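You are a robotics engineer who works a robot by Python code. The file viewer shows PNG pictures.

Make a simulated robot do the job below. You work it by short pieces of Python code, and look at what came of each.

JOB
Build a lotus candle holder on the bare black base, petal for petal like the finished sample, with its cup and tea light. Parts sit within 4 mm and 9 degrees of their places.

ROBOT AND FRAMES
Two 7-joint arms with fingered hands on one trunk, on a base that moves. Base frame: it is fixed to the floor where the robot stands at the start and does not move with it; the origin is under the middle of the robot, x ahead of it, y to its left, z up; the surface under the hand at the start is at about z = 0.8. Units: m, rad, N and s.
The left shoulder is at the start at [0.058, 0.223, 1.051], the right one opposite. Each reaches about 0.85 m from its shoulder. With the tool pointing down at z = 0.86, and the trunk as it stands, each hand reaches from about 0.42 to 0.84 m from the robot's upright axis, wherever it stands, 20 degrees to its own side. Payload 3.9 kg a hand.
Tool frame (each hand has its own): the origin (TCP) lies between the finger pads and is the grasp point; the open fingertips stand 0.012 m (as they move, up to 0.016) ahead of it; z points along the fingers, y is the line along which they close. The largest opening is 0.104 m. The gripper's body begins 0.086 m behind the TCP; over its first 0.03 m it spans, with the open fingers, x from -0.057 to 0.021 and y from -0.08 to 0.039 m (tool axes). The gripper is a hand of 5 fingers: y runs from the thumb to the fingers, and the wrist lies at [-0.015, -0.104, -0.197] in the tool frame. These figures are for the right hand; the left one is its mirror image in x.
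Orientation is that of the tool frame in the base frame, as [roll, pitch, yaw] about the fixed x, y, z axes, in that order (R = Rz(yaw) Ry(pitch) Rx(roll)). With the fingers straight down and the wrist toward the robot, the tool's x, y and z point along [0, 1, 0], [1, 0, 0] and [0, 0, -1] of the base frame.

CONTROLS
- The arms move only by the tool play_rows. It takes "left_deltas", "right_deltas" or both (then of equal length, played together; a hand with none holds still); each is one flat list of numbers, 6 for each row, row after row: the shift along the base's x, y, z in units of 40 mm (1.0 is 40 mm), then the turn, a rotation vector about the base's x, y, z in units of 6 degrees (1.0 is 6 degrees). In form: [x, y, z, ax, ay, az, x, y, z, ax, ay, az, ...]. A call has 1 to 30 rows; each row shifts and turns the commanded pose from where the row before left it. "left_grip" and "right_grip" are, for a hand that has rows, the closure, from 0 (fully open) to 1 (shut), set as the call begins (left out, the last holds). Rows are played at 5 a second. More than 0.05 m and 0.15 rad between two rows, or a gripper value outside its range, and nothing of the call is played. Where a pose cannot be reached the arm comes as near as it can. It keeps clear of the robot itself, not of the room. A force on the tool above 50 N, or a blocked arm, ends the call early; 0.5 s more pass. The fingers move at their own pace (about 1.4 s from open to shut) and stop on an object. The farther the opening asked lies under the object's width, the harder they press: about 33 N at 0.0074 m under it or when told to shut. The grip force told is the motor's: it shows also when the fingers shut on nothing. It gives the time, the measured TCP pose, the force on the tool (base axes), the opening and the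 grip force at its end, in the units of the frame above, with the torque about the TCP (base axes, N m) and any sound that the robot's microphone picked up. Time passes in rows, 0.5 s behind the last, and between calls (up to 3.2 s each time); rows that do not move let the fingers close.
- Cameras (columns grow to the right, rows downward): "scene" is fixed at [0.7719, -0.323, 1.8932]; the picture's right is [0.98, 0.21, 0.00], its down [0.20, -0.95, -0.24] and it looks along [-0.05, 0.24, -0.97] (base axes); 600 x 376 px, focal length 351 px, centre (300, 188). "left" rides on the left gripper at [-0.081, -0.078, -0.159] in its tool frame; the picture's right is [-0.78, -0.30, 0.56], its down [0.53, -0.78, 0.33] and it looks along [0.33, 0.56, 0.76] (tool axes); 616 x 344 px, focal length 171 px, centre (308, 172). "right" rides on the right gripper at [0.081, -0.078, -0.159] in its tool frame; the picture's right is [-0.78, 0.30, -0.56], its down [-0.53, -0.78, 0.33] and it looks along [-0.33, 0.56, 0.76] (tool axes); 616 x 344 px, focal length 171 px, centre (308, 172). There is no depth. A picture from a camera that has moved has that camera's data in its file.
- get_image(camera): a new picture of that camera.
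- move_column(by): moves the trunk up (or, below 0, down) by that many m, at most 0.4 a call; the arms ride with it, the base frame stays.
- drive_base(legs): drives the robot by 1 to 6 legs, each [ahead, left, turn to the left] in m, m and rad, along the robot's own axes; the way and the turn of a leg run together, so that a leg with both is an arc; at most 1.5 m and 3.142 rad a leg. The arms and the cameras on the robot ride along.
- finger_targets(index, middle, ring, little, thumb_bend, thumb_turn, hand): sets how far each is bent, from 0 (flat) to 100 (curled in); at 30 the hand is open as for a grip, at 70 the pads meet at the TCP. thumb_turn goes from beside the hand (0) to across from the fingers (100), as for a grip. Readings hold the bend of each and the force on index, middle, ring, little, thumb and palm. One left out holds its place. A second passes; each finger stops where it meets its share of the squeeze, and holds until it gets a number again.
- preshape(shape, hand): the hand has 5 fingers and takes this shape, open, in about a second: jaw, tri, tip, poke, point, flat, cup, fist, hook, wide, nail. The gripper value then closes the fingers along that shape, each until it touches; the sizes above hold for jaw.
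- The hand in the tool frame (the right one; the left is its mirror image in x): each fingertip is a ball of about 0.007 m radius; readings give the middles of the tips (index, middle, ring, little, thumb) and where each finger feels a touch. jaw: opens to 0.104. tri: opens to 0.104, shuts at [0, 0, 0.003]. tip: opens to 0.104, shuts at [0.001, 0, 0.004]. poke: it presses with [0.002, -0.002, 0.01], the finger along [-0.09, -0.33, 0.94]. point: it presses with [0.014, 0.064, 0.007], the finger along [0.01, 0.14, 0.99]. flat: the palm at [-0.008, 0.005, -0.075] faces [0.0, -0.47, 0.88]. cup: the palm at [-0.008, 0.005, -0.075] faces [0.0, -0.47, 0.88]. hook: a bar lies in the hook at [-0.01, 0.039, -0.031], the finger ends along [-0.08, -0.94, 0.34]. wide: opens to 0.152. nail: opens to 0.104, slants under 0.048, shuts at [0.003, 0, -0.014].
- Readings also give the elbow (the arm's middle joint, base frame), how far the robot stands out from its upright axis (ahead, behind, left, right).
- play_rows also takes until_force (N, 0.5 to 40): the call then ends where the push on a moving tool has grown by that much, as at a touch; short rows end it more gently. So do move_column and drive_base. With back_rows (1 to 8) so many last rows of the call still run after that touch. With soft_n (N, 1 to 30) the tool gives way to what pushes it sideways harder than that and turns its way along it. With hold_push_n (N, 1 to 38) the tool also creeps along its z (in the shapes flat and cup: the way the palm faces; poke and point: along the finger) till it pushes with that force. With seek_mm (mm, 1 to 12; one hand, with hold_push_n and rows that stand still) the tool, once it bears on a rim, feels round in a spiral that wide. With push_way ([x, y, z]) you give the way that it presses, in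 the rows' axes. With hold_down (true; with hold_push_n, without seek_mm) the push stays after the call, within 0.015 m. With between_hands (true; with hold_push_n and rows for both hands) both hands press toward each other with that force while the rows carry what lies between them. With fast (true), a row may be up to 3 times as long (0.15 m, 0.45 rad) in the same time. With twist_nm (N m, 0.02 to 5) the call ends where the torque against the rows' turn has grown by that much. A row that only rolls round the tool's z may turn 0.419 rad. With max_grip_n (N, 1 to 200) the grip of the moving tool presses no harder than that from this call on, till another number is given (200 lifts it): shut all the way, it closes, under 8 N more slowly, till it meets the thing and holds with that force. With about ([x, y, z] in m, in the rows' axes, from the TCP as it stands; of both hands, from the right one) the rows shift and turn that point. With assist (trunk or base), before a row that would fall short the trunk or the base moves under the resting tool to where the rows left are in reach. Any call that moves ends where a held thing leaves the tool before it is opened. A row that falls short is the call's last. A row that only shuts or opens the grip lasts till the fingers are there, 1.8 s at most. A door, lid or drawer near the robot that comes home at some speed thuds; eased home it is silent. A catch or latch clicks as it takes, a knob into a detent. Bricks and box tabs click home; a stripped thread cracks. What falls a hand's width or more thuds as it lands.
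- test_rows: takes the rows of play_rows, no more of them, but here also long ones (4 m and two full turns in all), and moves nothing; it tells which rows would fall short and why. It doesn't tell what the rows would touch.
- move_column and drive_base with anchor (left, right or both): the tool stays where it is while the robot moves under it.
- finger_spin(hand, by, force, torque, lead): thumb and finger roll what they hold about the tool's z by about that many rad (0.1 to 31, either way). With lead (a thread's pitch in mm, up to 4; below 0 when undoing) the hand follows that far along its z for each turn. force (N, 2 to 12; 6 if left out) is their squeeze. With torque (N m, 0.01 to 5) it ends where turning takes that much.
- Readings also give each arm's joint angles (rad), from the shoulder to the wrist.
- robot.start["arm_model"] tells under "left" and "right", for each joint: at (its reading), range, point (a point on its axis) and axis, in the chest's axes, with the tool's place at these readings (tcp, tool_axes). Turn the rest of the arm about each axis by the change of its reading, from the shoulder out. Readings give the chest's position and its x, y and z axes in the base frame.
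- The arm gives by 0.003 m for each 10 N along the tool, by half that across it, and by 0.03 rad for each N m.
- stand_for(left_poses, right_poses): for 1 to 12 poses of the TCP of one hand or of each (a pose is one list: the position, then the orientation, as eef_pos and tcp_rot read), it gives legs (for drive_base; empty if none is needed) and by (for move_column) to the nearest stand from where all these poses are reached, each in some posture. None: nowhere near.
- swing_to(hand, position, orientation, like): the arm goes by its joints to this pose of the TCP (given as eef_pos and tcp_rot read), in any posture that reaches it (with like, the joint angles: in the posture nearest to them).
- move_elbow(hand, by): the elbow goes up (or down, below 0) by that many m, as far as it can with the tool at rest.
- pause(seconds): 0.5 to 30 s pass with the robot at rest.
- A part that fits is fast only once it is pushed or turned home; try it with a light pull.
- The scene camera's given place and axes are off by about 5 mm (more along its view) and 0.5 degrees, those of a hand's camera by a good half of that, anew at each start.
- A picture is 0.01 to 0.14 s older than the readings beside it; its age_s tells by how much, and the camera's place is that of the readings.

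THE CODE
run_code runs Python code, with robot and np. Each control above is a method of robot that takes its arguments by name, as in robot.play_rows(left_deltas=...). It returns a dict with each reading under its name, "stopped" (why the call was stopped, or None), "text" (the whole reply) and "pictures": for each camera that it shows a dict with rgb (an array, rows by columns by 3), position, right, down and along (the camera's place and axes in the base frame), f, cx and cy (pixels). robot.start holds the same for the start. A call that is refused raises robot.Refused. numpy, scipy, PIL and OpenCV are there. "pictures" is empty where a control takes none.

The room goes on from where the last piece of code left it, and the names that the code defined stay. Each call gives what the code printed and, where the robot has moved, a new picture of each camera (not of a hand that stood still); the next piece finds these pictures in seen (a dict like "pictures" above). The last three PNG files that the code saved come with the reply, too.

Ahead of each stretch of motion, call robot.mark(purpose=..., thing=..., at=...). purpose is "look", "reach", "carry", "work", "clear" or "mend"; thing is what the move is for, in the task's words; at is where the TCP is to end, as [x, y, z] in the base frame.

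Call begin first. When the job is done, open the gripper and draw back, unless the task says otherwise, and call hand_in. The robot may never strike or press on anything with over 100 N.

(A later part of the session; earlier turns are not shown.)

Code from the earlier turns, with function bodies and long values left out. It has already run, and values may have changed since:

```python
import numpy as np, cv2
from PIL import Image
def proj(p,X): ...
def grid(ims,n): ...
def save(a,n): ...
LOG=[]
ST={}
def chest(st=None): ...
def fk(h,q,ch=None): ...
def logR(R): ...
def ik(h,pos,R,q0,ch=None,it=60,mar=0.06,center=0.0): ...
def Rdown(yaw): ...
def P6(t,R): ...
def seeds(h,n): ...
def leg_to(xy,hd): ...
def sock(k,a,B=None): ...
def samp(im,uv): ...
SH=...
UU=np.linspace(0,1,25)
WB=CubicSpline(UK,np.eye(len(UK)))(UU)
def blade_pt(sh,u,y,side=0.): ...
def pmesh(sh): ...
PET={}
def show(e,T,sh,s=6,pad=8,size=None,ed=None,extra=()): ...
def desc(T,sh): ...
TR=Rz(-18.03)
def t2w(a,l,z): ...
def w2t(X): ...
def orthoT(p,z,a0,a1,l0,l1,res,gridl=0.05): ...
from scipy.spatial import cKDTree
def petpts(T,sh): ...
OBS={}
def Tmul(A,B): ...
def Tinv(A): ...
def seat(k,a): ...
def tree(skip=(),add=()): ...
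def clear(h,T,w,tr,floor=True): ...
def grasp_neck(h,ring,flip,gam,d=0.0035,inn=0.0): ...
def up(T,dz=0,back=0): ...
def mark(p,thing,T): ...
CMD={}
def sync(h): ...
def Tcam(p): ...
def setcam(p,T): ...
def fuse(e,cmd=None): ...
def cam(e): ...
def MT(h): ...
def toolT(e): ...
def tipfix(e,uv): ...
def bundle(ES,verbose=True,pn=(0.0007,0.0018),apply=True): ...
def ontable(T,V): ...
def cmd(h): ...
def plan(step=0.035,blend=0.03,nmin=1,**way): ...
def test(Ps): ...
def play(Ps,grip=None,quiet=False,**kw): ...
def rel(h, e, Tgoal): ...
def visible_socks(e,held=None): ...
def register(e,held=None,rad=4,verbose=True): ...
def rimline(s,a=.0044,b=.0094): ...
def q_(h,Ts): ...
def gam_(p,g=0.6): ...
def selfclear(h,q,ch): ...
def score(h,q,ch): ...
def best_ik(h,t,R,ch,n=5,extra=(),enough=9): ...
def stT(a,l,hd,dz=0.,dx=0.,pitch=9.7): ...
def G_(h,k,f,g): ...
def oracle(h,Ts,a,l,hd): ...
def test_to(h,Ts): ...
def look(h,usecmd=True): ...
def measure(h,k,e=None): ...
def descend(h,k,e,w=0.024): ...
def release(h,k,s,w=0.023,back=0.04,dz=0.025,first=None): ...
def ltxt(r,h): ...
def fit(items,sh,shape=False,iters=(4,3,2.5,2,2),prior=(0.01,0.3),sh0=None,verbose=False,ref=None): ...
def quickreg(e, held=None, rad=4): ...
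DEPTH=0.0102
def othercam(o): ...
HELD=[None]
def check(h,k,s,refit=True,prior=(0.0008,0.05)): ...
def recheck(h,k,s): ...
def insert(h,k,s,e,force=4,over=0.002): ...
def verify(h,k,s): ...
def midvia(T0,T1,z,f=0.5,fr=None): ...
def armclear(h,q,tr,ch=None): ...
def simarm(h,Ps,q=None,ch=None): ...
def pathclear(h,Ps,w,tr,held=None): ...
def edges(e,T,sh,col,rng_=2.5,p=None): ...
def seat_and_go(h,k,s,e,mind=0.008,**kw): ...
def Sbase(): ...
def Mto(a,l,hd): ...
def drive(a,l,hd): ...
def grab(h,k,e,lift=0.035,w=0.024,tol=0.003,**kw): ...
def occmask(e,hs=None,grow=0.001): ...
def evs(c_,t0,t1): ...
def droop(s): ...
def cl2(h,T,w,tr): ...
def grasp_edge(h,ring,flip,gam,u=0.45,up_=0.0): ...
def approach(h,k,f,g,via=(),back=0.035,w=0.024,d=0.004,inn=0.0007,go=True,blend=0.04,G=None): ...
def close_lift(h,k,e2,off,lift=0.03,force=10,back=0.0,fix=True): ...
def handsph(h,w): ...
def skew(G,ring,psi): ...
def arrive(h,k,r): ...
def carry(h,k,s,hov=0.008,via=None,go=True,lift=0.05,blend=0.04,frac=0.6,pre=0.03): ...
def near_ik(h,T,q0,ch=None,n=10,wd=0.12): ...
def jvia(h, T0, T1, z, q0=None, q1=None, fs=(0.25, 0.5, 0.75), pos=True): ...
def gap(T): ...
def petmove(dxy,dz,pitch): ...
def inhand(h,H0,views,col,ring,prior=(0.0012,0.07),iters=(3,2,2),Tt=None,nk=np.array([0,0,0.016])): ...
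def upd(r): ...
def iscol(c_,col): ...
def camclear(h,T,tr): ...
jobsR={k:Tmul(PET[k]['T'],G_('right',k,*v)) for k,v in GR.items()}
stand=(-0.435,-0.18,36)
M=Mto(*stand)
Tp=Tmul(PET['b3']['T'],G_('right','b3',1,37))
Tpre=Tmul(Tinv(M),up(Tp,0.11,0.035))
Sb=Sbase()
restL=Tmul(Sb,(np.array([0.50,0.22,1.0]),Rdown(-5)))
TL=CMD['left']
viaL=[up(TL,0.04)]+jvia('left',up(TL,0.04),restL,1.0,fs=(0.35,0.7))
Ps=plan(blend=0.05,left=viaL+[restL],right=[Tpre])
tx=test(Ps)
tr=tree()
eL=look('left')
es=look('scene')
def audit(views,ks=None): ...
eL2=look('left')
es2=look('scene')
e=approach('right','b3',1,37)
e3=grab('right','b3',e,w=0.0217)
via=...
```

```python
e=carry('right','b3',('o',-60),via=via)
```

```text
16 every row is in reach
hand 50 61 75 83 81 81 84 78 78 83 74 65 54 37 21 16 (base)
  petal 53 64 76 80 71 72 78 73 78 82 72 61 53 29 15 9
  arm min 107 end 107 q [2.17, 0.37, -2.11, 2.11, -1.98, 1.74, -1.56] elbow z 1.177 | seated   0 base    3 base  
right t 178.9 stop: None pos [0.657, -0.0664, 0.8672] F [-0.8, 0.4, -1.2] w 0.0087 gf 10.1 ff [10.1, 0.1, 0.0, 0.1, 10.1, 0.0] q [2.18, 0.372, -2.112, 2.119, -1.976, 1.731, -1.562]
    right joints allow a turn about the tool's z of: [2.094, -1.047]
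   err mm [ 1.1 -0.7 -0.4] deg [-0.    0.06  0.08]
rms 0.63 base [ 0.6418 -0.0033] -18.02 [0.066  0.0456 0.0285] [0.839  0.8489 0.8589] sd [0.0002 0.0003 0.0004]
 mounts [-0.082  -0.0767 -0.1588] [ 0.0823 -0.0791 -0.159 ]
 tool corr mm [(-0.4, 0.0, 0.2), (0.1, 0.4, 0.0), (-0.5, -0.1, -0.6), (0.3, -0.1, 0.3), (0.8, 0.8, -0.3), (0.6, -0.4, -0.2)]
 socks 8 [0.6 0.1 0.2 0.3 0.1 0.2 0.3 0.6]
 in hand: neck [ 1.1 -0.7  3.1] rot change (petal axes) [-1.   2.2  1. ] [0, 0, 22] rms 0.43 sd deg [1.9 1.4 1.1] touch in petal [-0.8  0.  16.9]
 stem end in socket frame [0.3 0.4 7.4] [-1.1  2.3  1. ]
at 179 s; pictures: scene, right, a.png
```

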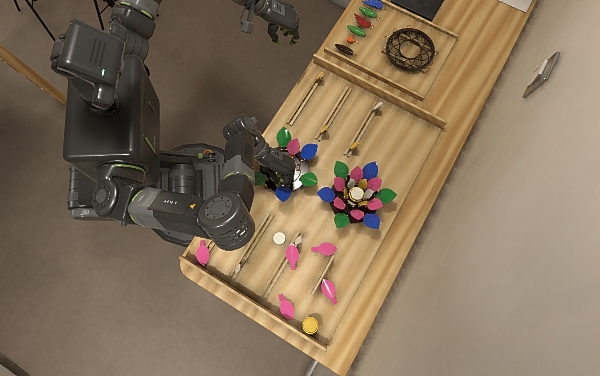

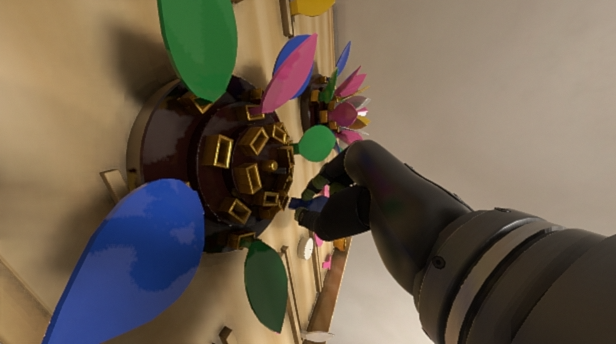

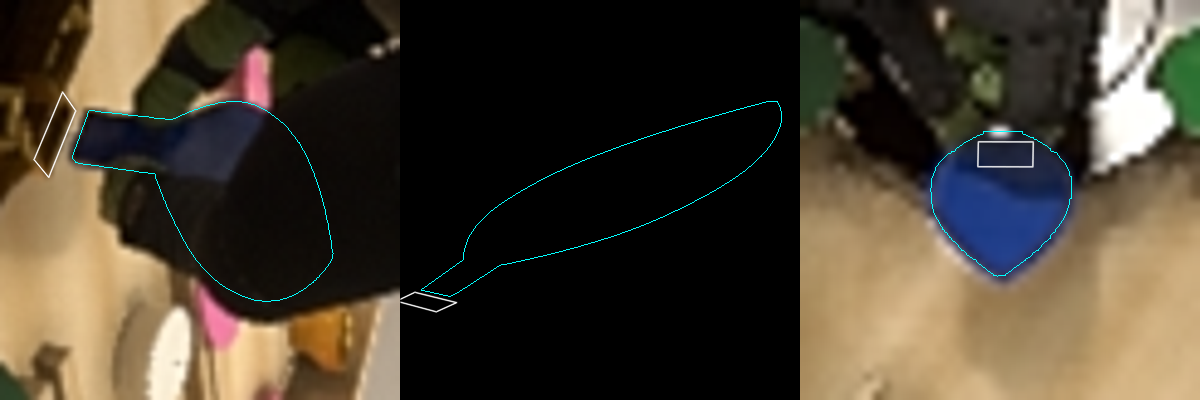

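```python
e=seat_and_go('right','b3',('o',-60),e)
if e:
    PET['b3']['T']=droop(('o',-60))
    eb3=[x_ for x_ in LOG if x_['cam']=='right' and 'T' in x_ and 169<x_['t']<175]
    for k in('p4','p5'): PET[k]['views']=PET[k]['views']+eb3; fit([PET[k]],SH['m'],iters=(3,2)); print(k,desc(PET[k]['T'],SH['m']),PET[k]['n'])
    Tp=Tmul(PET['p4']['T'],G_('right','p4',1,41)); T=CMD['right']; print(np.degrees(logR(Tp[1]@T[1].T)))
    via=[up(T,0.04)]+jvia('right',up(T,0.04),up(Tp,0,0.065),0.985,fs=(0.25,0.5,0.75))
    approach('right','p4',1,41,via=via,go=False); print(test_to('right',via+[up(Tp,0,0.06),Tp]))
```

```text
stopped in row 12  of 12 [-0.3, -0.8, 1.6] w 0.0086 gf 10.0 [9.7, 0.1, 0.0, 0.0, 9.9, 0.0] []
 in hand: neck [ 1.5 -0.6  2.8] rot change (petal axes) [ 0.5 -0.   0.1] [4, 0, 23] rms 0.21 sd deg [2.8 1.6 1.3] touch in petal [-0.4  0.  17.4]
 stem end in socket frame [ -1.    1.1 -10.2] [ 0.6 -0.3  0.1]
 tips over rim [[-1.5, 11.3, 6.3], [-0.8, -12.0, 7.6]]
right t 185.7 stop: None pos [0.6511, -0.0403, 0.9047] F [0.3, -0.5, -0.4] w 0.0209 gf 0.0 ff [0.0, 0.1, 0.0, 0.0, 0.1, 0.0] q [2.272, 0.257, -2.091, 2.042, -1.838, 1.754, -1.581]
    right joints allow a turn about the tool's z of: [1.571, -1.047]
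 placed b3 ('o', -60) [ -0.7   0.9 -10.1] [1.2 1.7 0.3] [45, 0, 26]
p4 bend [ 0.8    -0.2276  0.8216] dir 13.0 beta 64.0 roll -0.7 zmin 0.8101 stem 0.8112 tip 0.8102 [61, 26, 67, 35, 71, 47, 44, 38, 0, 60, 63, 65, 53, 63]
p5 bend [ 0.8706 -0.3551  0.8233] dir 126.8 beta 62.5 roll 0.2 zmin 0.8125 stem 0.8125 tip 0.8134 [63, 0, 4, 14, 45, 4, 6, 6, 4, 1, 1, 54, 59, 57]
[34.6771 59.4104 82.1034]
Traceback (most recent call last):
  File "code93", line 8, in <module>
    via=[up(T,0.04)]+jvia('right',up(T,0.04),up(Tp,0,0.065),0.985,fs=(0.25,0.5,0.75))
                     ~~~~^^^^^^^^^^^^^^^^^^^^^^^^^^^^^^^^^^^^^^^^^^^^^^^^^^^^^^^^^^^^
  File "code75", line 12, in jvia
    t,R=fk(h,q0*(1-f)+q1*f)[:2]; p=T0[0]*(1-f)+T1[0]*f; p[2]=p[2]+(z-p[2])*min(1,np.sin(np.pi*f)*1.25); out.append((p,R))
                      ~~^~
TypeError: unsupported operand type(s) for *: 'NoneType' and 'float'
at 186 s; pictures: scene, right, a.png, b.png
```

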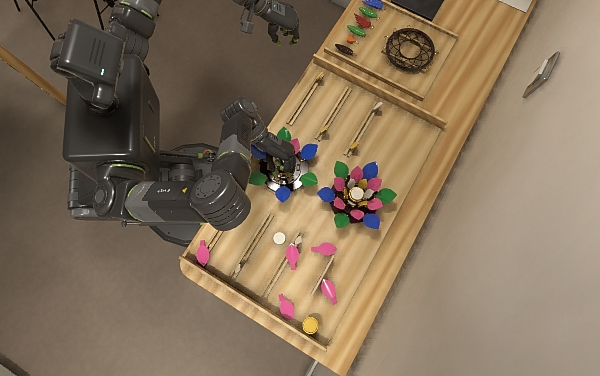

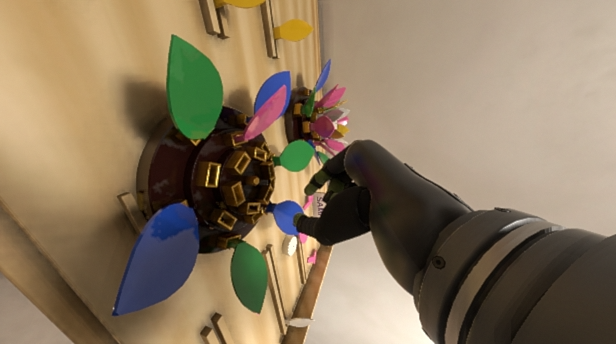

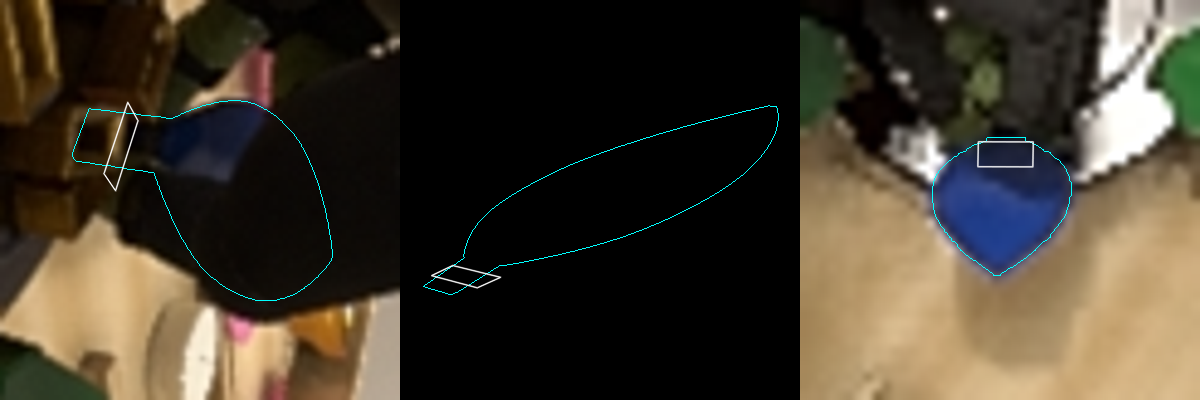

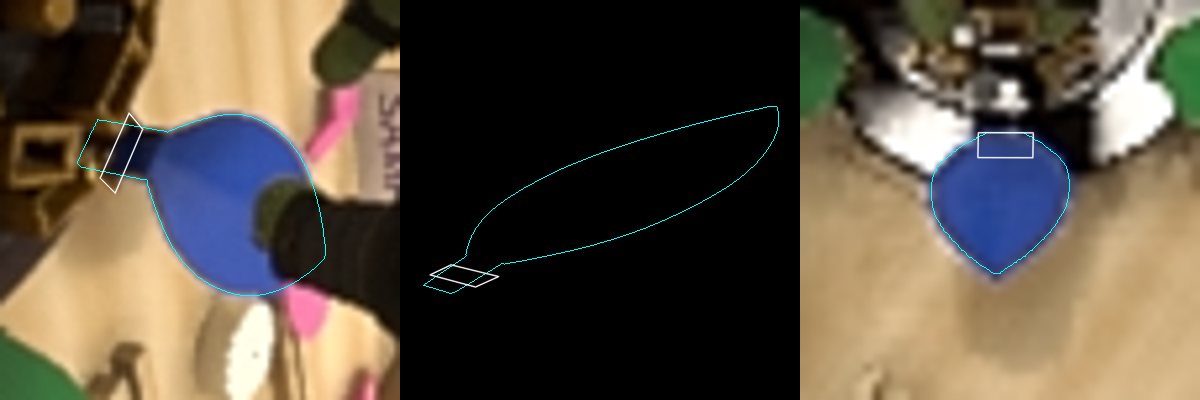

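```python
ch=chest(); q0=np.array(ST['right_joint angles']); tr=tree(['p4'])
for g in(41,43,45):
    Tp=Tmul(PET['p4']['T'],G_('right','p4',1,g))
    for dz in(0,0.03,0.06):
        m,q=best_ik('right',*up(Tp,dz),ch,12); print(g,dz,round(m,2),None if q is None else np.round(q,2),cl2('right',up(Tp,dz),0.022,tr))
Tp=Tmul(PET['p4']['T'],G_('right','p4',1,42)); T=CMD['right']
print(test_to('right',[up(T,0.04),midvia(T,Tp,0.985,0.5,0.5),up(Tp,0.06),Tp]))
print(robot.stand_for(right_poses=[P6(*Tp)])['text'])
```

```text
41 0 0.18 [ 1.74  0.61 -2.1   0.41 -0.49  1.83  1.58]  30 sign    7 sign  
41 0.03 0.12 [ 1.75  0.64 -1.83  0.45 -0.72  1.88  1.67]  30 sign   16 sample
41 0.06 0.1 [ 1.83  0.64 -1.93  0.46 -0.64  1.91  1.68]  38 sign   29 sample
43 0 0.27 [ 1.81  0.65 -2.21  0.52 -0.41  1.74  1.56]  30 sign    8 sign  
43 0.03 0.22 [ 1.84  0.67 -2.1   0.55 -0.51  1.78  1.63]  30 sign   16 sample
43 0.06 0.18 [ 1.89  0.68 -2.08  0.56 -0.53  1.83  1.67]  38 sign   30 sample
45 0 0.21 [ 1.62  0.73 -1.5   0.62  2.17 -1.8  -1.43]  30 sign    8 sign  
45 0.03 0.26 [ 1.83  0.73 -1.97  0.64 -0.62  1.74  1.66]  30 sign   17 sample
45 0.06 0.22 [ 1.89  0.72 -2.    0.64 -0.6   1.78  1.69]  38 sign   32 sample
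right hand would fall short: row 11, 12, 13, 14, 15, 16, 17, 18, 19 (row 11: joint 7 at its end (1 is at the shoulder); short by 0.017 m and 0.122 rad; another posture of the arm reaches the last pose; with assist the robot looks for a place from which the rows are in reach)
legs: [[0.0, -0.075, 0.0], [0.0, 0.0, 0.262]]
by: -0.1
at 186 s; pictures: scene
```

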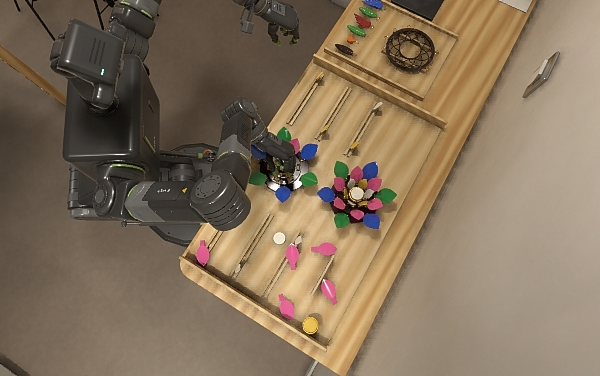

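```python
def branches(h,T,ch,n=30):
    B={}
    for s0 in seeds(h,n):
        q,er=ik(h,T[0],T[1],s0,ch,it=30,center=0.2)
        if er<1e-3:
            key=(q[5]>0,int(np.round(q[4]/1.6)),int(np.round(q[6]/2))); sc=score(h,q,ch)
            if q[0]>0.8 and(key not in B or sc>B[key][0]): B[key]=(sc,q)
    return sorted(B.values(),key=lambda x_:-x_[0])
jobsR['p4']=Tmul(PET['p4']['T'],G_('right','p4',1,42))
jobsR['m-90']=Tmul(seat('m',-90),G_('right','p2',1,38))
print(q0)
for k in('p4','m30','m-30','m-90','p6','p5','m150','p3','m-150'):
    print(k,' | '.join('%.2f %s'%(sc,np.round(q,1).tolist()) for sc,q in branches('right',jobsR[k],ch)[:3]))
```

```text
[ 2.272  0.257 -2.091  2.042 -1.838  1.754 -1.581]
p4 0.21 [1.7, 0.6, -2.0, 0.5, -0.6, 1.8, 1.6] | 0.18 [1.7, 0.7, -1.7, 0.5, 2.4, -1.8, -1.5] | 0.16 [1.7, 0.7, -1.6, 0.5, -0.9, 1.8, 1.7]
m30 0.30 [1.8, 1.0, -1.8, 2.2, 0.8, -0.7, -0.1] | 0.30 [1.7, 1.0, -1.7, 2.2, 0.8, -0.7, -0.1] | 0.28 [1.2, 0.9, -1.1, 2.2, -2.3, 0.9, 2.7]
m-30 0.29 [2.1, 0.5, -2.1, 2.2, -2.3, 1.6, -1.9] | 0.23 [1.8, 0.6, -1.8, 2.2, 0.6, -1.8, 1.0]
m-90 0.26 [2.3, 0.0, -2.3, 1.8, 1.7, -1.7, 1.9] | 0.21 [2.2, 0.1, -2.2, 1.8, -1.5, 1.8, -1.3]
p6 0.57 [1.9, 1.6, -1.9, 1.4, 2.3, -1.1, -0.7] | 0.52 [1.7, 1.6, -1.7, 1.4, -0.8, 1.1, 2.5] | 0.35 [2.0, 0.4, 2.0, 1.4, 1.6, 1.7, 1.2]
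p5 0.86 [1.6, 1.3, -1.5, 1.7, 0.9, -0.8, 0.1] | 0.19 [1.4, -0.2, 1.3, 1.7, 2.6, 1.3, 1.2] | 0.06 [1.9, 1.3, -2.0, 1.7, -2.3, 0.7, -2.9]
m150 0.38 [1.7, 1.0, -1.6, 2.1, 1.3, -0.7, 1.0] | 0.38 [1.5, 1.0, -1.4, 2.1, 1.3, -0.8, 1.0] | 0.38 [2.0, 0.9, -2.0, 2.1, -1.8, 0.5, -2.1]
p3 0.30 [1.4, 1.4, -1.4, 2.2, 0.6, -1.4, 0.8] | 0.30 [1.4, 1.4, -1.4, 2.2, -2.5, 1.4, -2.3]
m-150 0.66 [1.5, 0.8, -1.3, 1.6, 2.2, -1.3, -0.5] | 0.55 [1.9, 0.8, -1.8, 1.6, -0.7, 1.1, 2.5] | 0.36 [1.5, 0.8, -1.3, 1.6, -1.0, 1.3, 2.6]
at 186 s; pictures: none, as the robot has not moved
```

```python
Tp=Tmul(PET['p4']['T'],G_('right','p4',1,42)); T=CMD['right']
T1=(T[0]+TR@np.array([0,-0.05,0.095]),T[1]); q1=simarm('right',plan(right=[up(T,0.04),T1])['right'])[-1][0]
G=G_('right','p4',1,55); T2=Tmul(PET['p4']['T'],G); T2=(T2[0]+TR@np.array([-0.02,-0.02,0.16]),T2[1]); q2,er=ik('right',*T2,[1.8,0.7,-1.7,0.8,2.4,-1.8,-1.5],ch,it=40,center=0.15); print(np.round(q1,2),np.round(q2,2),er)
tr=tree()
for f in np.linspace(0,1,13):
    q=q1*(1-f)+q2*f; X=fk('right',q)[:2]; print('%.2f'%f,np.round(w2t(X[0]),2),'z axis',np.round(X[1][:,2]@TR,1),'clear %.0f arm %.0f self %.0f'%(clear('right',X,0.022,tr)[0]*1000,armclear('right',q,tr)*1000,selfclear('right',q,ch)[0]*1000))
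```

```text
[ 2.5   0.45 -1.99  2.15 -1.7   1.82 -1.76] [ 1.92  0.96 -1.46  1.02  2.2  -1.83 -1.19] 6.303133708594937e-07
0.00 [ 0.02 -0.08  1.  ] z axis [ 0.3 -0.5 -0.8] clear 117 arm 190 self 69
0.08 [-0.05 -0.04  0.96] z axis [-0.1 -0.4 -0.9] clear 82 arm 190 self 88
0.17 [-0.12  0.01  0.98] z axis [-0.6 -0.1 -0.8] clear 78 arm 190 self 108
0.25 [-0.16  0.08  1.05] z axis [-0.9  0.2 -0.4] clear 145 arm 190 self 130
0.33 [-0.13  0.14  1.15] z axis [-0.8  0.5  0. ] clear 193 arm 188 self 138
0.42 [-0.03  0.17  1.25] z axis [-0.5  0.7  0.5] clear 251 arm 187 self 145
0.50 [0.11 0.16 1.29] z axis [0.  0.7 0.7] clear 281 arm 184 self 153
0.58 [0.24 0.1  1.27] z axis [0.6 0.5 0.6] clear 249 arm 181 self 160
0.67 [0.34 0.03 1.2 ] z axis [0.9 0.3 0.3] clear 224 arm 178 self 166
0.75 [ 0.37 -0.04  1.1 ] z axis [ 1.   0.  -0.2] clear 166 arm 174 self 173
0.83 [ 0.34 -0.1   1.02] z axis [ 0.7 -0.1 -0.7] clear 112 arm 169 self 179
0.92 [ 0.27 -0.15  0.98] z axis [ 0.3 -0.1 -0.9] clear 90 arm 165 self 185
1.00 [ 0.2  -0.19  0.98] z axis [-0.1 -0.1 -1. ] clear 95 arm 161 self 190
at 186 s; pictures: none, as the robot has not moved
```

```python
SH['i'].update(ts=.003,tb=.0015,Ls=.0207,ws=.0127,kv=0.01,kl=-0.003)
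allv=[x_ for x_ in LOG if x_['cam']!='scene' and 'T' in x_]
def pickviews(k,n=10,maxd=0.45,t0=0):
    it=PET[k]; c_=it['T'][0]+it['T'][1]@[0.008,0,0.045]; out={}
    for x_ in allv:
        p=cam(x_); d=c_-p['position']; z=d@p['along']
        if z<0.05 or np.linalg.norm(d)>maxd or x_['t']<t0: continue
        uv=proj(p,c_)
        if not(15<uv[0]<600 and 15<uv[1]<329): continue
        if 'occ' not in x_: x_['occ']=occmask(x_)
        if samp(x_['occ'],uv[None])[0]>0: continue
        key=(x_['cam'],)+tuple(np.round(d/0.06).astype(int)); out.setdefault(key,(z,x_))
    return [v[1] for v in sorted(out.values(),key=lambda v:v[0])[:n]]
def inrack(T,V): return np.array([(T[0][2]-0.8105)/0.0007,(w2t(T[0])[0]-[-.0705,.0405,.150][int(np.argmin(np.abs(w2t(T[0])[0]-np.array([-.0705,.0405,.150]))))])/0.0015])
ks=['y1','y2','y3','w1','w2','w3']
for k in ks:
    it=PET[k]; it['T']=(it['T'][0]*[1,1,0]+[0,0,0.8105],it['T'][1]); it['views']=pickviews(k,9); it['con']=inrack; fit([it],SH['i'],iters=(4,3,2),prior=(0.005,0.08))
SH['i']=fit([PET[k] for k in('y1','y2','y3','w2')],SH['i'],shape=True,iters=(2.5,2),verbose=True,prior=(0.005,0.04))
for k in ks: it=PET[k]; fit([it],SH['i'],iters=(2,2),prior=(0.005,0.08)); print(k,np.round(w2t(it['T'][0]),4),np.round(np.degrees(logR(TR.T@it['T'][1])),1),it['n'])
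save(grid([show(x_,PET[k]['T'],SH['i'],size=260) for k in ks for x_ in (PET[k]['views']*3)[:5]],5),'a.png')
```

```text
rms 0.9117827885788199 {'ws': 0.0142, 'ts': 0.0036, 'Ls': 0.0187, 'th': 16.6071, 'Lb': 0.0477, 'tb': 0.0015, 'kv': -0.0645, 'kl': -0.0011, 'w': [0.0082, 0.0097, 0.0122, 0.0131, 0.0119, 0.0082, 0.0044, 0.0011]}
y1 [0.1492 0.1769 0.813 ] [0.8 4.4 1. ] [41, 48, 51, 39, 54, 49, 53, 41, 61]
y2 [0.0405 0.1762 0.8122] [0.5 2.9 1.5] [0, 59, 57, 47, 46, 57, 63, 30, 26]
y3 [-0.0701  0.3348  0.8116] [0.3 4.3 1.7] [36, 70, 51, 40, 45]
w1 [0.148  0.3365 0.8126] [-0.2  5.7 -1.2] [24, 28, 31, 39]
w2 [ 0.1482 -0.1744  0.8144] [-0.1  5.   1.8] [51, 53, 44, 53, 51, 53, 48, 31, 51]
w3 [ 0.0401 -0.3427  0.8116] [-2.6  5.7 -1.3] [53, 53, 54, 54, 35, 22]
at 186 s; pictures: a.png
```

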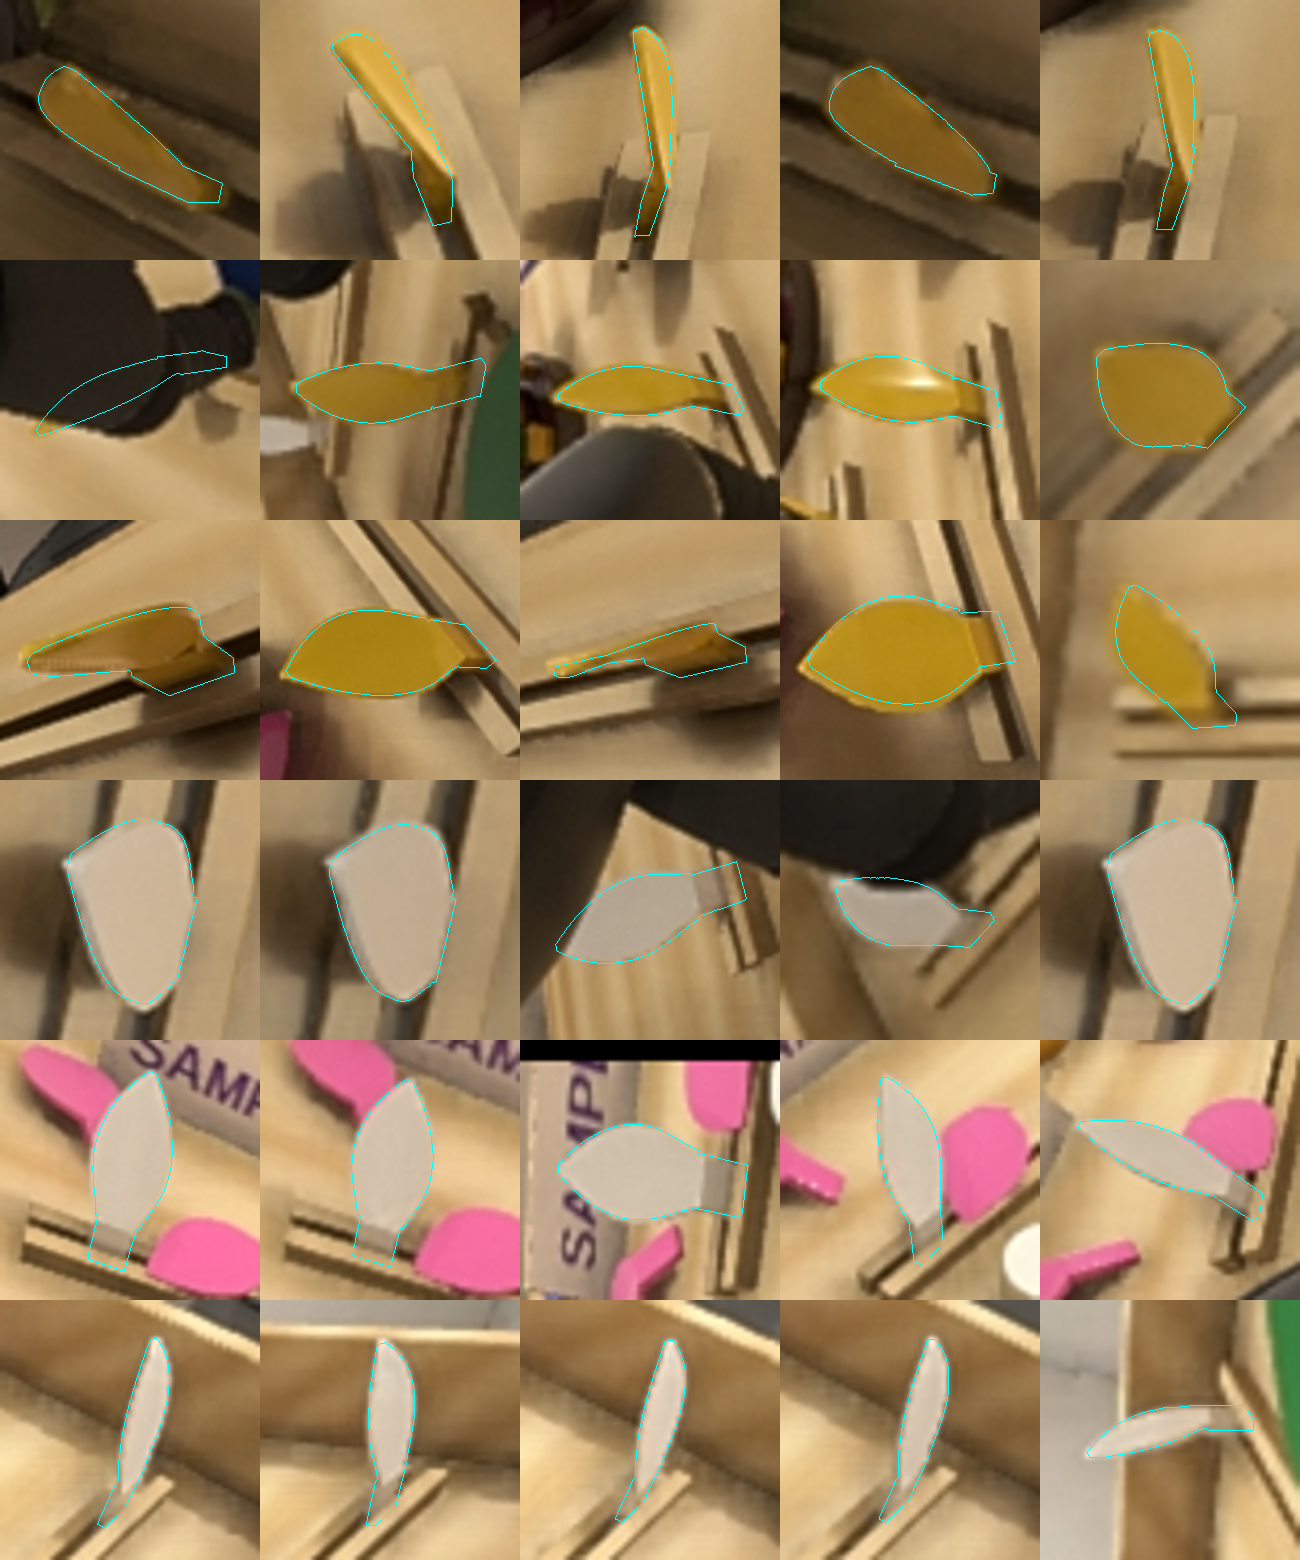

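```python
import inspect
es=look('scene')
save(orthoT(cam(es),0.82,-0.15,0.42,-0.42,0.42,0.0007),'a.png')
```

```text
at 186 s; pictures: a.png
```

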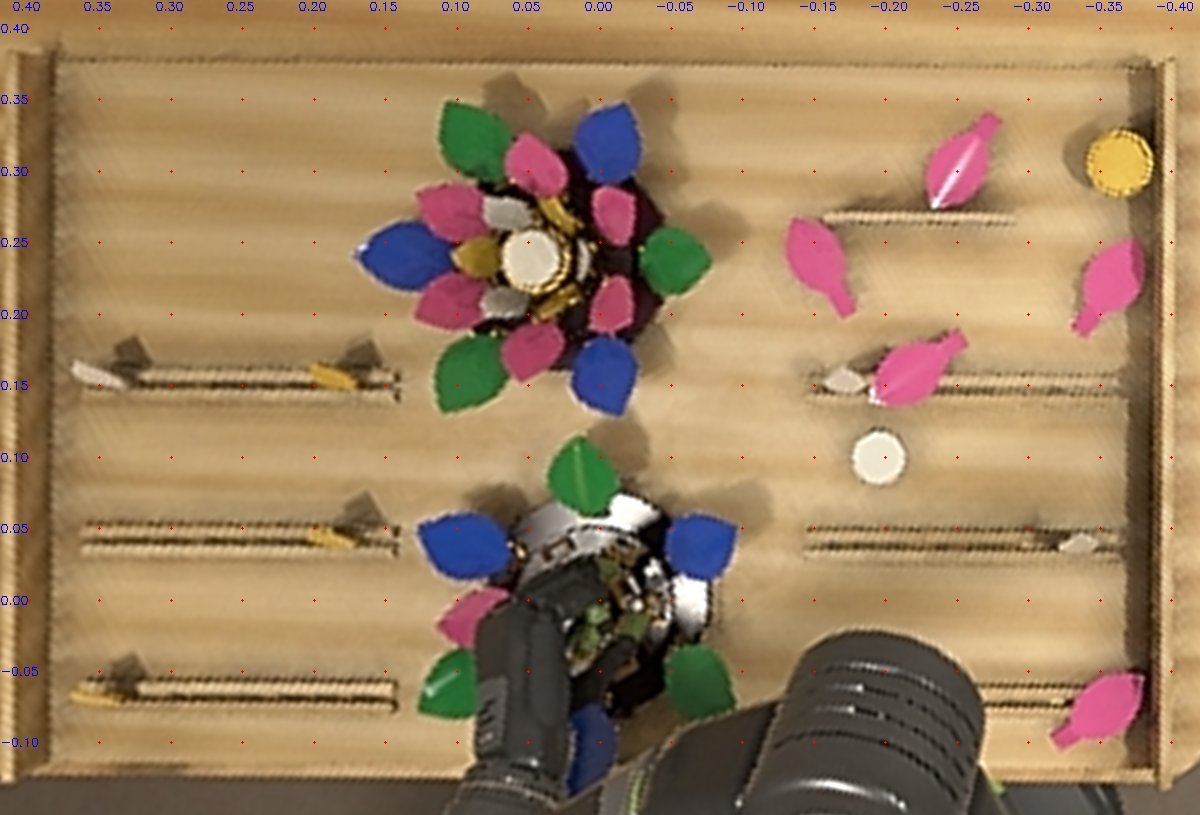

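```python
h='right'; k='p3'; it=PET[k]; sh=SH['m']
print(desc(it['T'],sh), it['n'] if 'n' in it else None, len(it['views']))
print('neck',np.round(w2t(it['T'][0]+it['T'][1]@[0,0,sh['Ls']-0.004]),4))
print('axes in table', np.round(TR.T@it['T'][1],2))
tr=tree([k])
for f in (0,1):
  for g in (15,20,25,28,32,36,40):
    s=''
    for d in (0.004,0.007,0.010):
        G=grasp_neck(h,'m',f,g,d=d,inn=0.0007); Tp=Tmul(it['T'],G)
        s+=' | d%.3f %s'%(d,cl2(h,Tp,0.018,tr))
    print(f,g,s, 'tilt %.0f'%np.degrees(np.arccos(-Tp[1][2,2])))
```

```text
bend [ 0.7343 -0.2855  0.8248] dir 106.8 beta 54.8 roll -3.0 zmin 0.8114 stem 0.8114 tip 0.8228 [63, 47, 62, 61, 55, 60, 56, 62, 32, 41, 40] 11
neck [ 0.1766 -0.2416  0.8225]
axes in table [[-0.29 -0.82 -0.49]
 [ 0.5  -0.57  0.65]
 [-0.82 -0.05  0.58]]
0 15  | d0.004  -4 racks  -6 w2     | d0.007  -4 racks  -5 w2     | d0.010  -5 racks  -4 w2     tilt 40
0 20  | d0.004  -4 racks  -0 w2     | d0.007  -4 racks   1 racks  | d0.010  -5 racks  -1 racks  tilt 35
0 25  | d0.004  -4 racks   3 racks  | d0.007  -3 racks   1 racks  | d0.010  -4 racks  -0 racks  tilt 30
0 28  | d0.004  -4 racks   3 racks  | d0.007  -3 racks   2 racks  | d0.010  -4 racks  -0 racks  tilt 27
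0 32  | d0.004  -4 racks   4 racks  | d0.007  -3 racks   2 racks  | d0.010  -4 racks   0 racks  tilt 23
0 36  | d0.004  -4 racks   4 racks  | d0.007  -3 racks   2 racks  | d0.010  -3 racks   1 racks  tilt 19
0 40  | d0.004  -4 racks   5 racks  | d0.007  -3 racks   3 racks  | d0.010  -3 racks   1 racks  tilt 15
1 15  | d0.004  -4 racks  -4 tea    | d0.007  -3 racks  -6 tea    | d0.010  -4 racks  -8 tea    tilt 40
1 20  | d0.004  -4 racks   1 tea    | d0.007  -3 racks  -1 tea    | d0.010  -3 racks  -2 tea    tilt 35
1 25  | d0.004  -4 racks   5 w2     | d0.007  -3 racks   5 w2     | d0.010  -3 racks   3 w2     tilt 30
1 28  | d0.004  -4 racks   7 w2     | d0.007  -3 racks   5 w2     | d0.010  -3 racks   4 w2     tilt 27
1 32  | d0.004  -4 racks   7 racks  | d0.007  -3 racks   6 racks  | d0.010  -3 racks   4 racks  tilt 23
1 36  | d0.004  -4 racks   8 racks  | d0.007  -3 racks   6 racks  | d0.010  -2 racks   4 racks  tilt 19
1 40  | d0.004  -4 racks   8 racks  | d0.007  -3 racks   6 racks  | d0.010  -2 racks   5 racks  tilt 15
at 186 s; pictures: none, as the robot has not moved
```

```python
def nudgepose(h,k,f,g,side,w,u=0.12,gap=0.003,z=None):
    # pose with the finger on the petal's +/-y side 'gap' off the shoulder
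    it=PET[k]; sh=SH[it['ring']]; T=it['T']; wu=np.interp(u,UU,WB@sh['w'])
    E=T[0]+T[1]@blade_pt(sh,np.array(u),np.array(side*wu)); R=Tmul(T,grasp_neck(h,it['ring'],f,g))[1]
    y=T[1][:,1]*side; y=y*[1,1,0]; y/=np.linalg.norm(y)
    C=E+y*(0.007+gap); 
    if z is not None: C[2]=z
    sg=np.sign(R[:,1]@y); t=C-R@np.array([0,sg*(w/2+0.007),0.003]); print(' shoulder',np.round(w2t(E),4),'half w %.4f'%wu,'ball',np.round(w2t(C),4),'finger','index' if sg>0 else 'thumb')
    return (t,R),-y
Tn,dn=nudgepose(h,k,0,28,+1,0.034,z=0.8295)
print(cl2(h,Tn,0.034,tree([k])),'| with petal',cl2(h,Tn,0.034,tree()))
T0=CMD[h]; Tpre=up(Tn,0,0.03)
via=[up(T0,0.045),midvia(up(T0,0.045),up(Tn,0,0.07),0.965,0.5)]
Ps=plan(blend=0.04,right=via+[up(Tn,0,0.07),Tpre]); print(len(Ps[h]),test(Ps)); print(pathclear(h,Ps[h],0.034,tree()))
print(np.degrees(np.linalg.norm(logR(Tn[1]@T0[1].T))))
```

```text
shoulder [ 0.1603 -0.2403  0.8254] half w 0.0125 ball [ 0.1521 -0.246   0.8295] finger thumb
 -0 racks   6 w2     | with petal  -0 racks   6 w2    
12 every row is in reach
hand 48 72 78 71 71 75 71 41 20 15 12 12 (w2)
  arm min 143 end 143 q [2.39, 1.25, -2.38, 2.26, -2.38, 1.31, -2.11] elbow z 1.114
13.543153866334785
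at 186 s; pictures: scene
```

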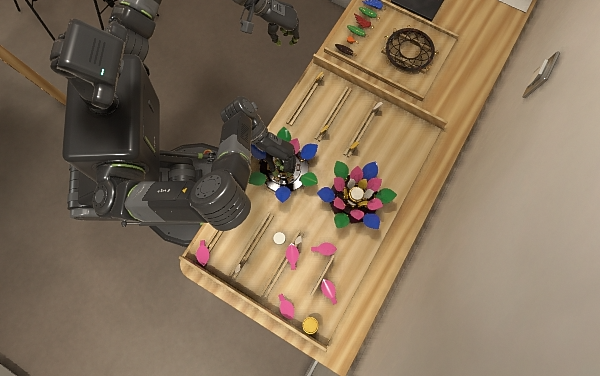

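```python
it['G']=grasp_neck(h,'m',0,28,d=0.004,inn=0.0007); it['nk']=it['G'][0]+0.003*it['G'][1][:,2]
mark('reach','pink petal',Tn); r=play(Ps,grip={h:0.034})
e=measure(h,k)
a=np.array(Image.open('a.png')); save(np.hstack([a,np.array(Image.fromarray(cam(e)['rgb']).resize((1074,600),Image.LANCZOS))]),'a.png')
Tn,dn=nudgepose(h,k,0,28,+1,0.034,z=0.830); print(cl2(h,Tn,0.034,tree([k])),'| with petal',cl2(h,Tn,0.034,tree()))
print('neck',np.round(w2t(it['T'][0]+it['T'][1]@[0,0,sh['Ls']-0.004]),4), cl2(h,Tmul(it['T'],it['G']),0.018,tree([k])))
```

```text
right t 189.2 stop: None pos [0.7256, -0.2645, 0.8596] F [0.1, -0.2, 0.7] w 0.0306 gf 0.0 ff [0.0, 0.0, 0.1, 0.0, 0.0, 0.0] q [2.281, 1.293, -2.22, 2.278, -2.388, 1.374, -2.157]
    right joints allow a turn about the tool's z of: [5.411, -0.524]
   err mm [-2.2 -0.1 -0.6] deg [-0.03 -0.2   0.06]
 socks 0 []
 was bend [ 0.7343 -0.2855  0.8248] dir 106.8 beta 54.8 roll -3.0 zmin 0.8114 stem 0.8114 tip 0.8228
 now bend [ 0.7345 -0.2847  0.8247] dir 106.8 beta 54.5 roll -3.0 zmin 0.8113 stem 0.8113 tip 0.8231 [63, 46, 62, 62, 54, 61, 57, 61, 29, 40, 38, 65] [0.3 0.3 0.4]
 shoulder [ 0.1602 -0.2395  0.8254] half w 0.0125 ball [ 0.152  -0.2452  0.83  ] finger thumb
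  0 racks   6 w2     | with petal   0 racks   6 w2    
neck [ 0.1766 -0.2408  0.8224]  -4 racks   3 racks
at 189 s; pictures: scene, right, a.png
```

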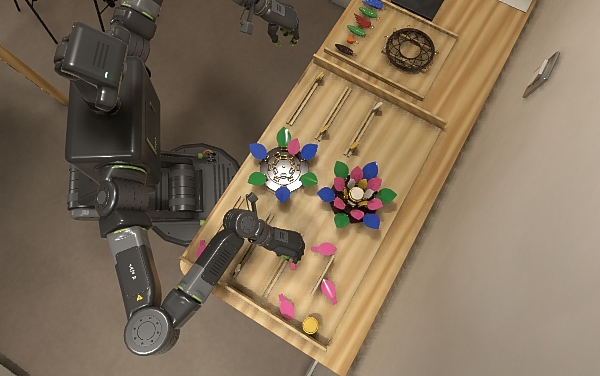

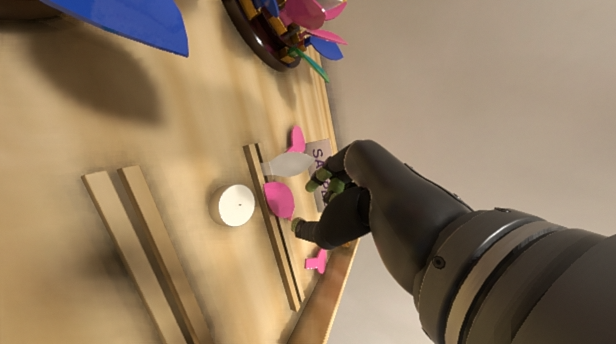

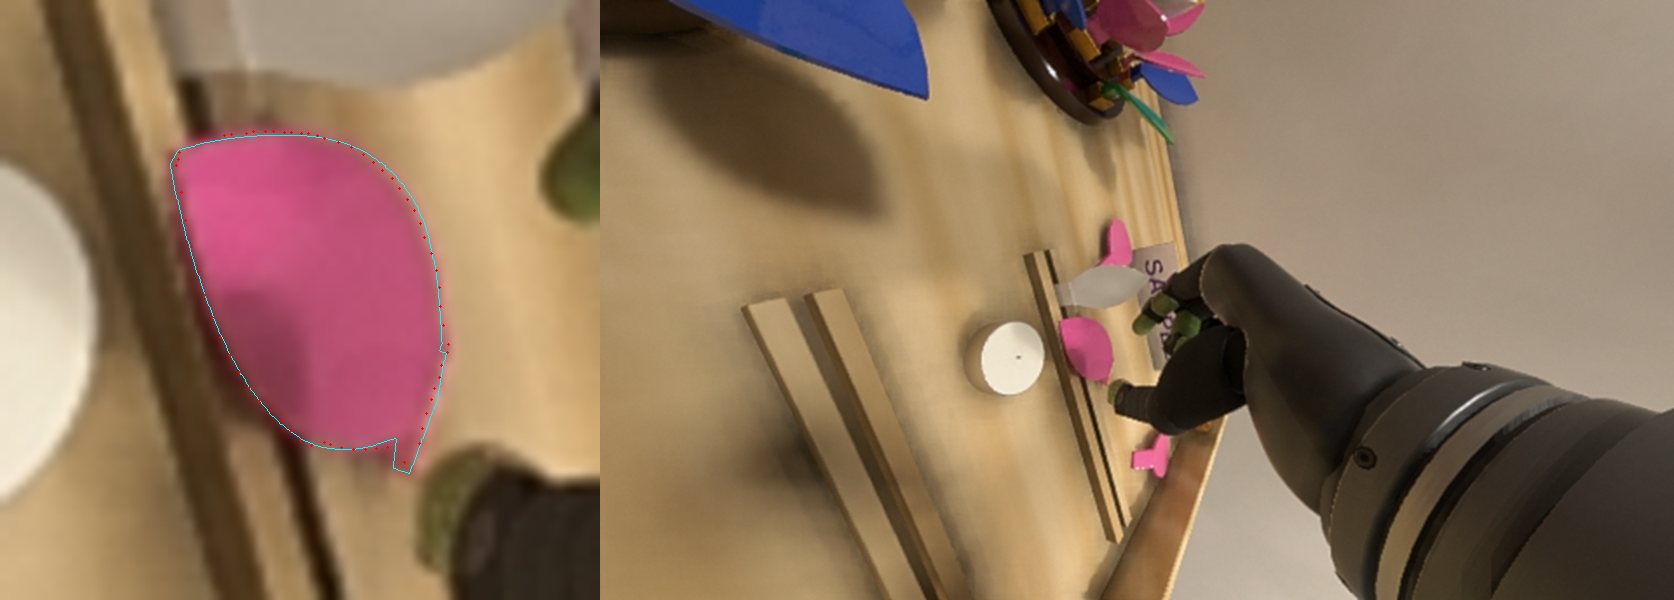

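```python
print(np.round(ST['right_fingertips'],4), ST['right_width'])
R_=OBS['racks']; Rt=w2t(R_); m=(np.abs(Rt[:,1]+0.24)<0.003)&(Rt[:,0]>0.1); print(np.unique(np.round(Rt[m][:,[0,2]],4),axis=0))
```

```text
[[ 0.0001  0.0241  0.0053]
 [-0.0091 -0.004  -0.0462]
 [-0.0242 -0.0079 -0.0568]
 [-0.0356 -0.0082 -0.0624]
 [-0.0001 -0.0249  0.0027]] 0.0306
[[0.1395 0.813 ]
 [0.1395 0.815 ]
 [0.1395 0.817 ]
 [0.1395 0.819 ]
 [0.1395 0.821 ]
 [0.1416 0.813 ]
 [0.1416 0.815 ]
 [0.1416 0.817 ]
 [0.1416 0.819 ]
 [0.1416 0.821 ]
 [0.1437 0.813 ]
 [0.1437 0.815 ]
 [0.1437 0.817 ]
 [0.1437 0.819 ]
 [0.1437 0.821 ]
 [0.1458 0.813 ]
 [0.1458 0.815 ]
 [0.1458 0.817 ]
 [0.1458 0.819 ]
 [0.1458 0.821 ]
 [0.1479 0.813 ]
 [0.1479 0.815 ]
 [0.1479 0.817 ]
 [0.1479 0.819 ]
 [0.1479 0.821 ]
 [0.15   0.813 ]
 [0.15   0.815 ]
 [0.15   0.817 ]
 [0.15   0.819 ]
 [0.15   0.821 ]
 [0.1521 0.813 ]
 [0.1521 0.815 ]
 [0.1521 0.817 ]
 [0.1521 0.819 ]
 [0.1521 0.821 ]
 [0.1542 0.813 ]
 [0.1542 0.815 ]
 [0.1542 0.817 ]
 [0.1542 0.819 ]
 [0.1542 0.821 ]
 [0.1563 0.813 ]
 [0.1563 0.815 ]
 [0.1563 0.817 ]
 [0.1563 0.819 ]
 [0.1563 0.821 ]
 [0.1584 0.813 ]
 [0.1584 0.815 ]
 [0.1584 0.817 ]
 [0.1584 0.819 ]
 [0.1584 0.821 ]
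 [0.1605 0.813 ]
 [0.1605 0.815 ]
 [0.1605 0.817 ]
 [0.1605 0.819 ]
 [0.1605 0.821 ]]
at 189 s; pictures: none, as the robot has not moved
```

```python
Tn,dn=nudgepose(h,k,0,28,+1,0.034,z=0.8302)
CMD[h]=toolT(e); Te=(Tn[0]+dn*0.0105,Tn[1])
print(cl2(h,Te,0.034,tree([k])))
mark('work','pink petal',Te)
Ps=plan(step=0.010,blend=0.004,right=[up(Tn,0.012),Tn,Te]); print(len(Ps[h]))
r=play(Ps,until_force=4)
e=look(h,not r['stopped']); es=look('scene')
Told=it['T']; it['Told']=Told
print(np.round(w2t(toolT(e)[0]),4), ST.get('right_touch'))
save(np.hstack([show(e,Told,sh,size=600,pad=16),show(es,Told,sh,size=600,pad=16)]),'a.png')
```

```text
shoulder [ 0.1602 -0.2395  0.8254] half w 0.0125 ball [ 0.152  -0.2452  0.8302] finger thumb
  1 racks   9 w2    
7
right t 191.5 stop: None pos [0.7444, -0.2724, 0.8343] F [-0.2, 0.2, 0.4] w 0.0308 gf 0.1 ff [0.0, 0.0, 0.1, 0.0, 0.9, 0.0] q [2.203, 1.293, -2.213, 2.203, -2.436, 1.295, -2.161]
    right joints allow a turn about the tool's z of: [5.411, -0.524]
   err mm [1.1 0.8 0.2] deg [ 0.19  0.08 -0.02]
[ 0.1797 -0.2242  0.8339] [None, None, None, None, [0.0031, -0.0244, 0.0098]]
at 192 s; pictures: scene, right, a.png
```

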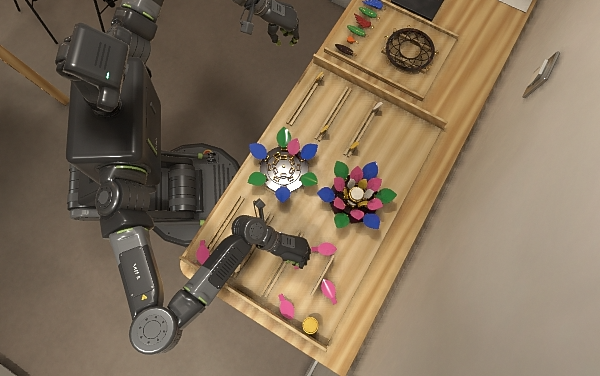

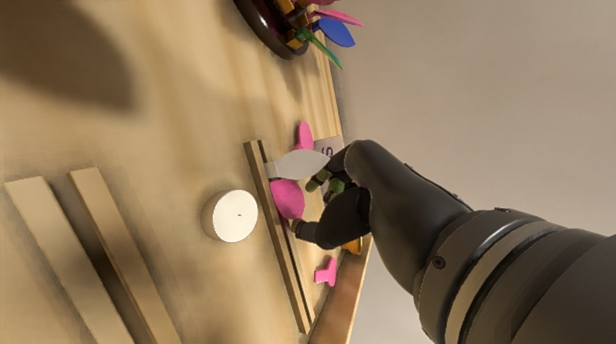

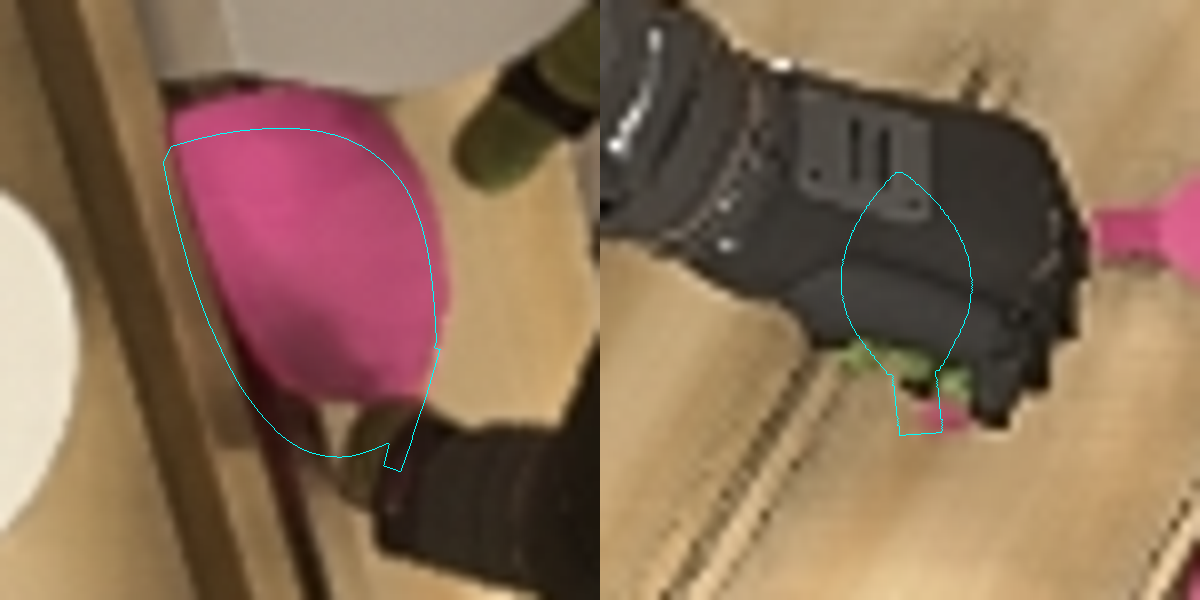

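```python
def restcon(T0,sh):
    V0=pmesh(sh)[0]; z0=(T0[0]+V0@T0[1].T)[:,2]
    def con(T,V):
        z=(T[0]+V@T[1].T)[:,2]; return np.r_[(z[150:154].mean()-z0[150:154].mean())/0.0005,(z[112]-z0[112])/0.0012,(T[1][2,1]-T0[1][2,1])/0.06]
    return con
oldcon=it.get('con'); print(oldcon)
it['T']=(Told[0]+dn*0.008,Told[1]); it['views']=[e,es]; it['con']=restcon(Told,sh)
fit([it],sh,iters=(5,4,3,2),ref=e,prior=(0.005,0.15)); print(desc(it['T'],sh),it['n'],np.round(it['sd']*1000,1)); print(desc(Told,sh))
print('neck',np.round(w2t(it['T'][0]+it['T'][1]@[0,0,sh['Ls']-0.004]),4), cl2(h,Tmul(it['T'],it['G']),0.018,tree([k])),cl2(h,Tmul(it['T'],it['G']),0.022,tree([k])))
Pw=petpts(PET['w2']['T'],SH['i']); print('to w2',cKDTree(Pw).query(petpts(it['T'],sh))[0].min())
save(np.hstack([show(e,it['T'],sh,size=500,pad=16,ed=edges(e,it['T'],sh,'pink')),show(es,it['T'],sh,size=500,pad=16),show(e,PET['w2']['T'],SH['i'],size=500,pad=16)]),'a.png')
```

```text
None
bend [ 0.7407 -0.2814  0.8245] dir 108.5 beta 54.4 roll -3.6 zmin 0.8109 stem 0.8109 tip 0.8229 [54, 5] [ 0.5  0.4  0.5  8.5 20.  12.6]
bend [ 0.7345 -0.2847  0.8247] dir 106.8 beta 54.5 roll -3.0 zmin 0.8113 stem 0.8113 tip 0.8231
neck [ 0.1816 -0.2357  0.8222]  -0 racks   3 racks   -1 racks   3 racks 
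to w2 0.004077587961703455
at 192 s; pictures: a.png
```

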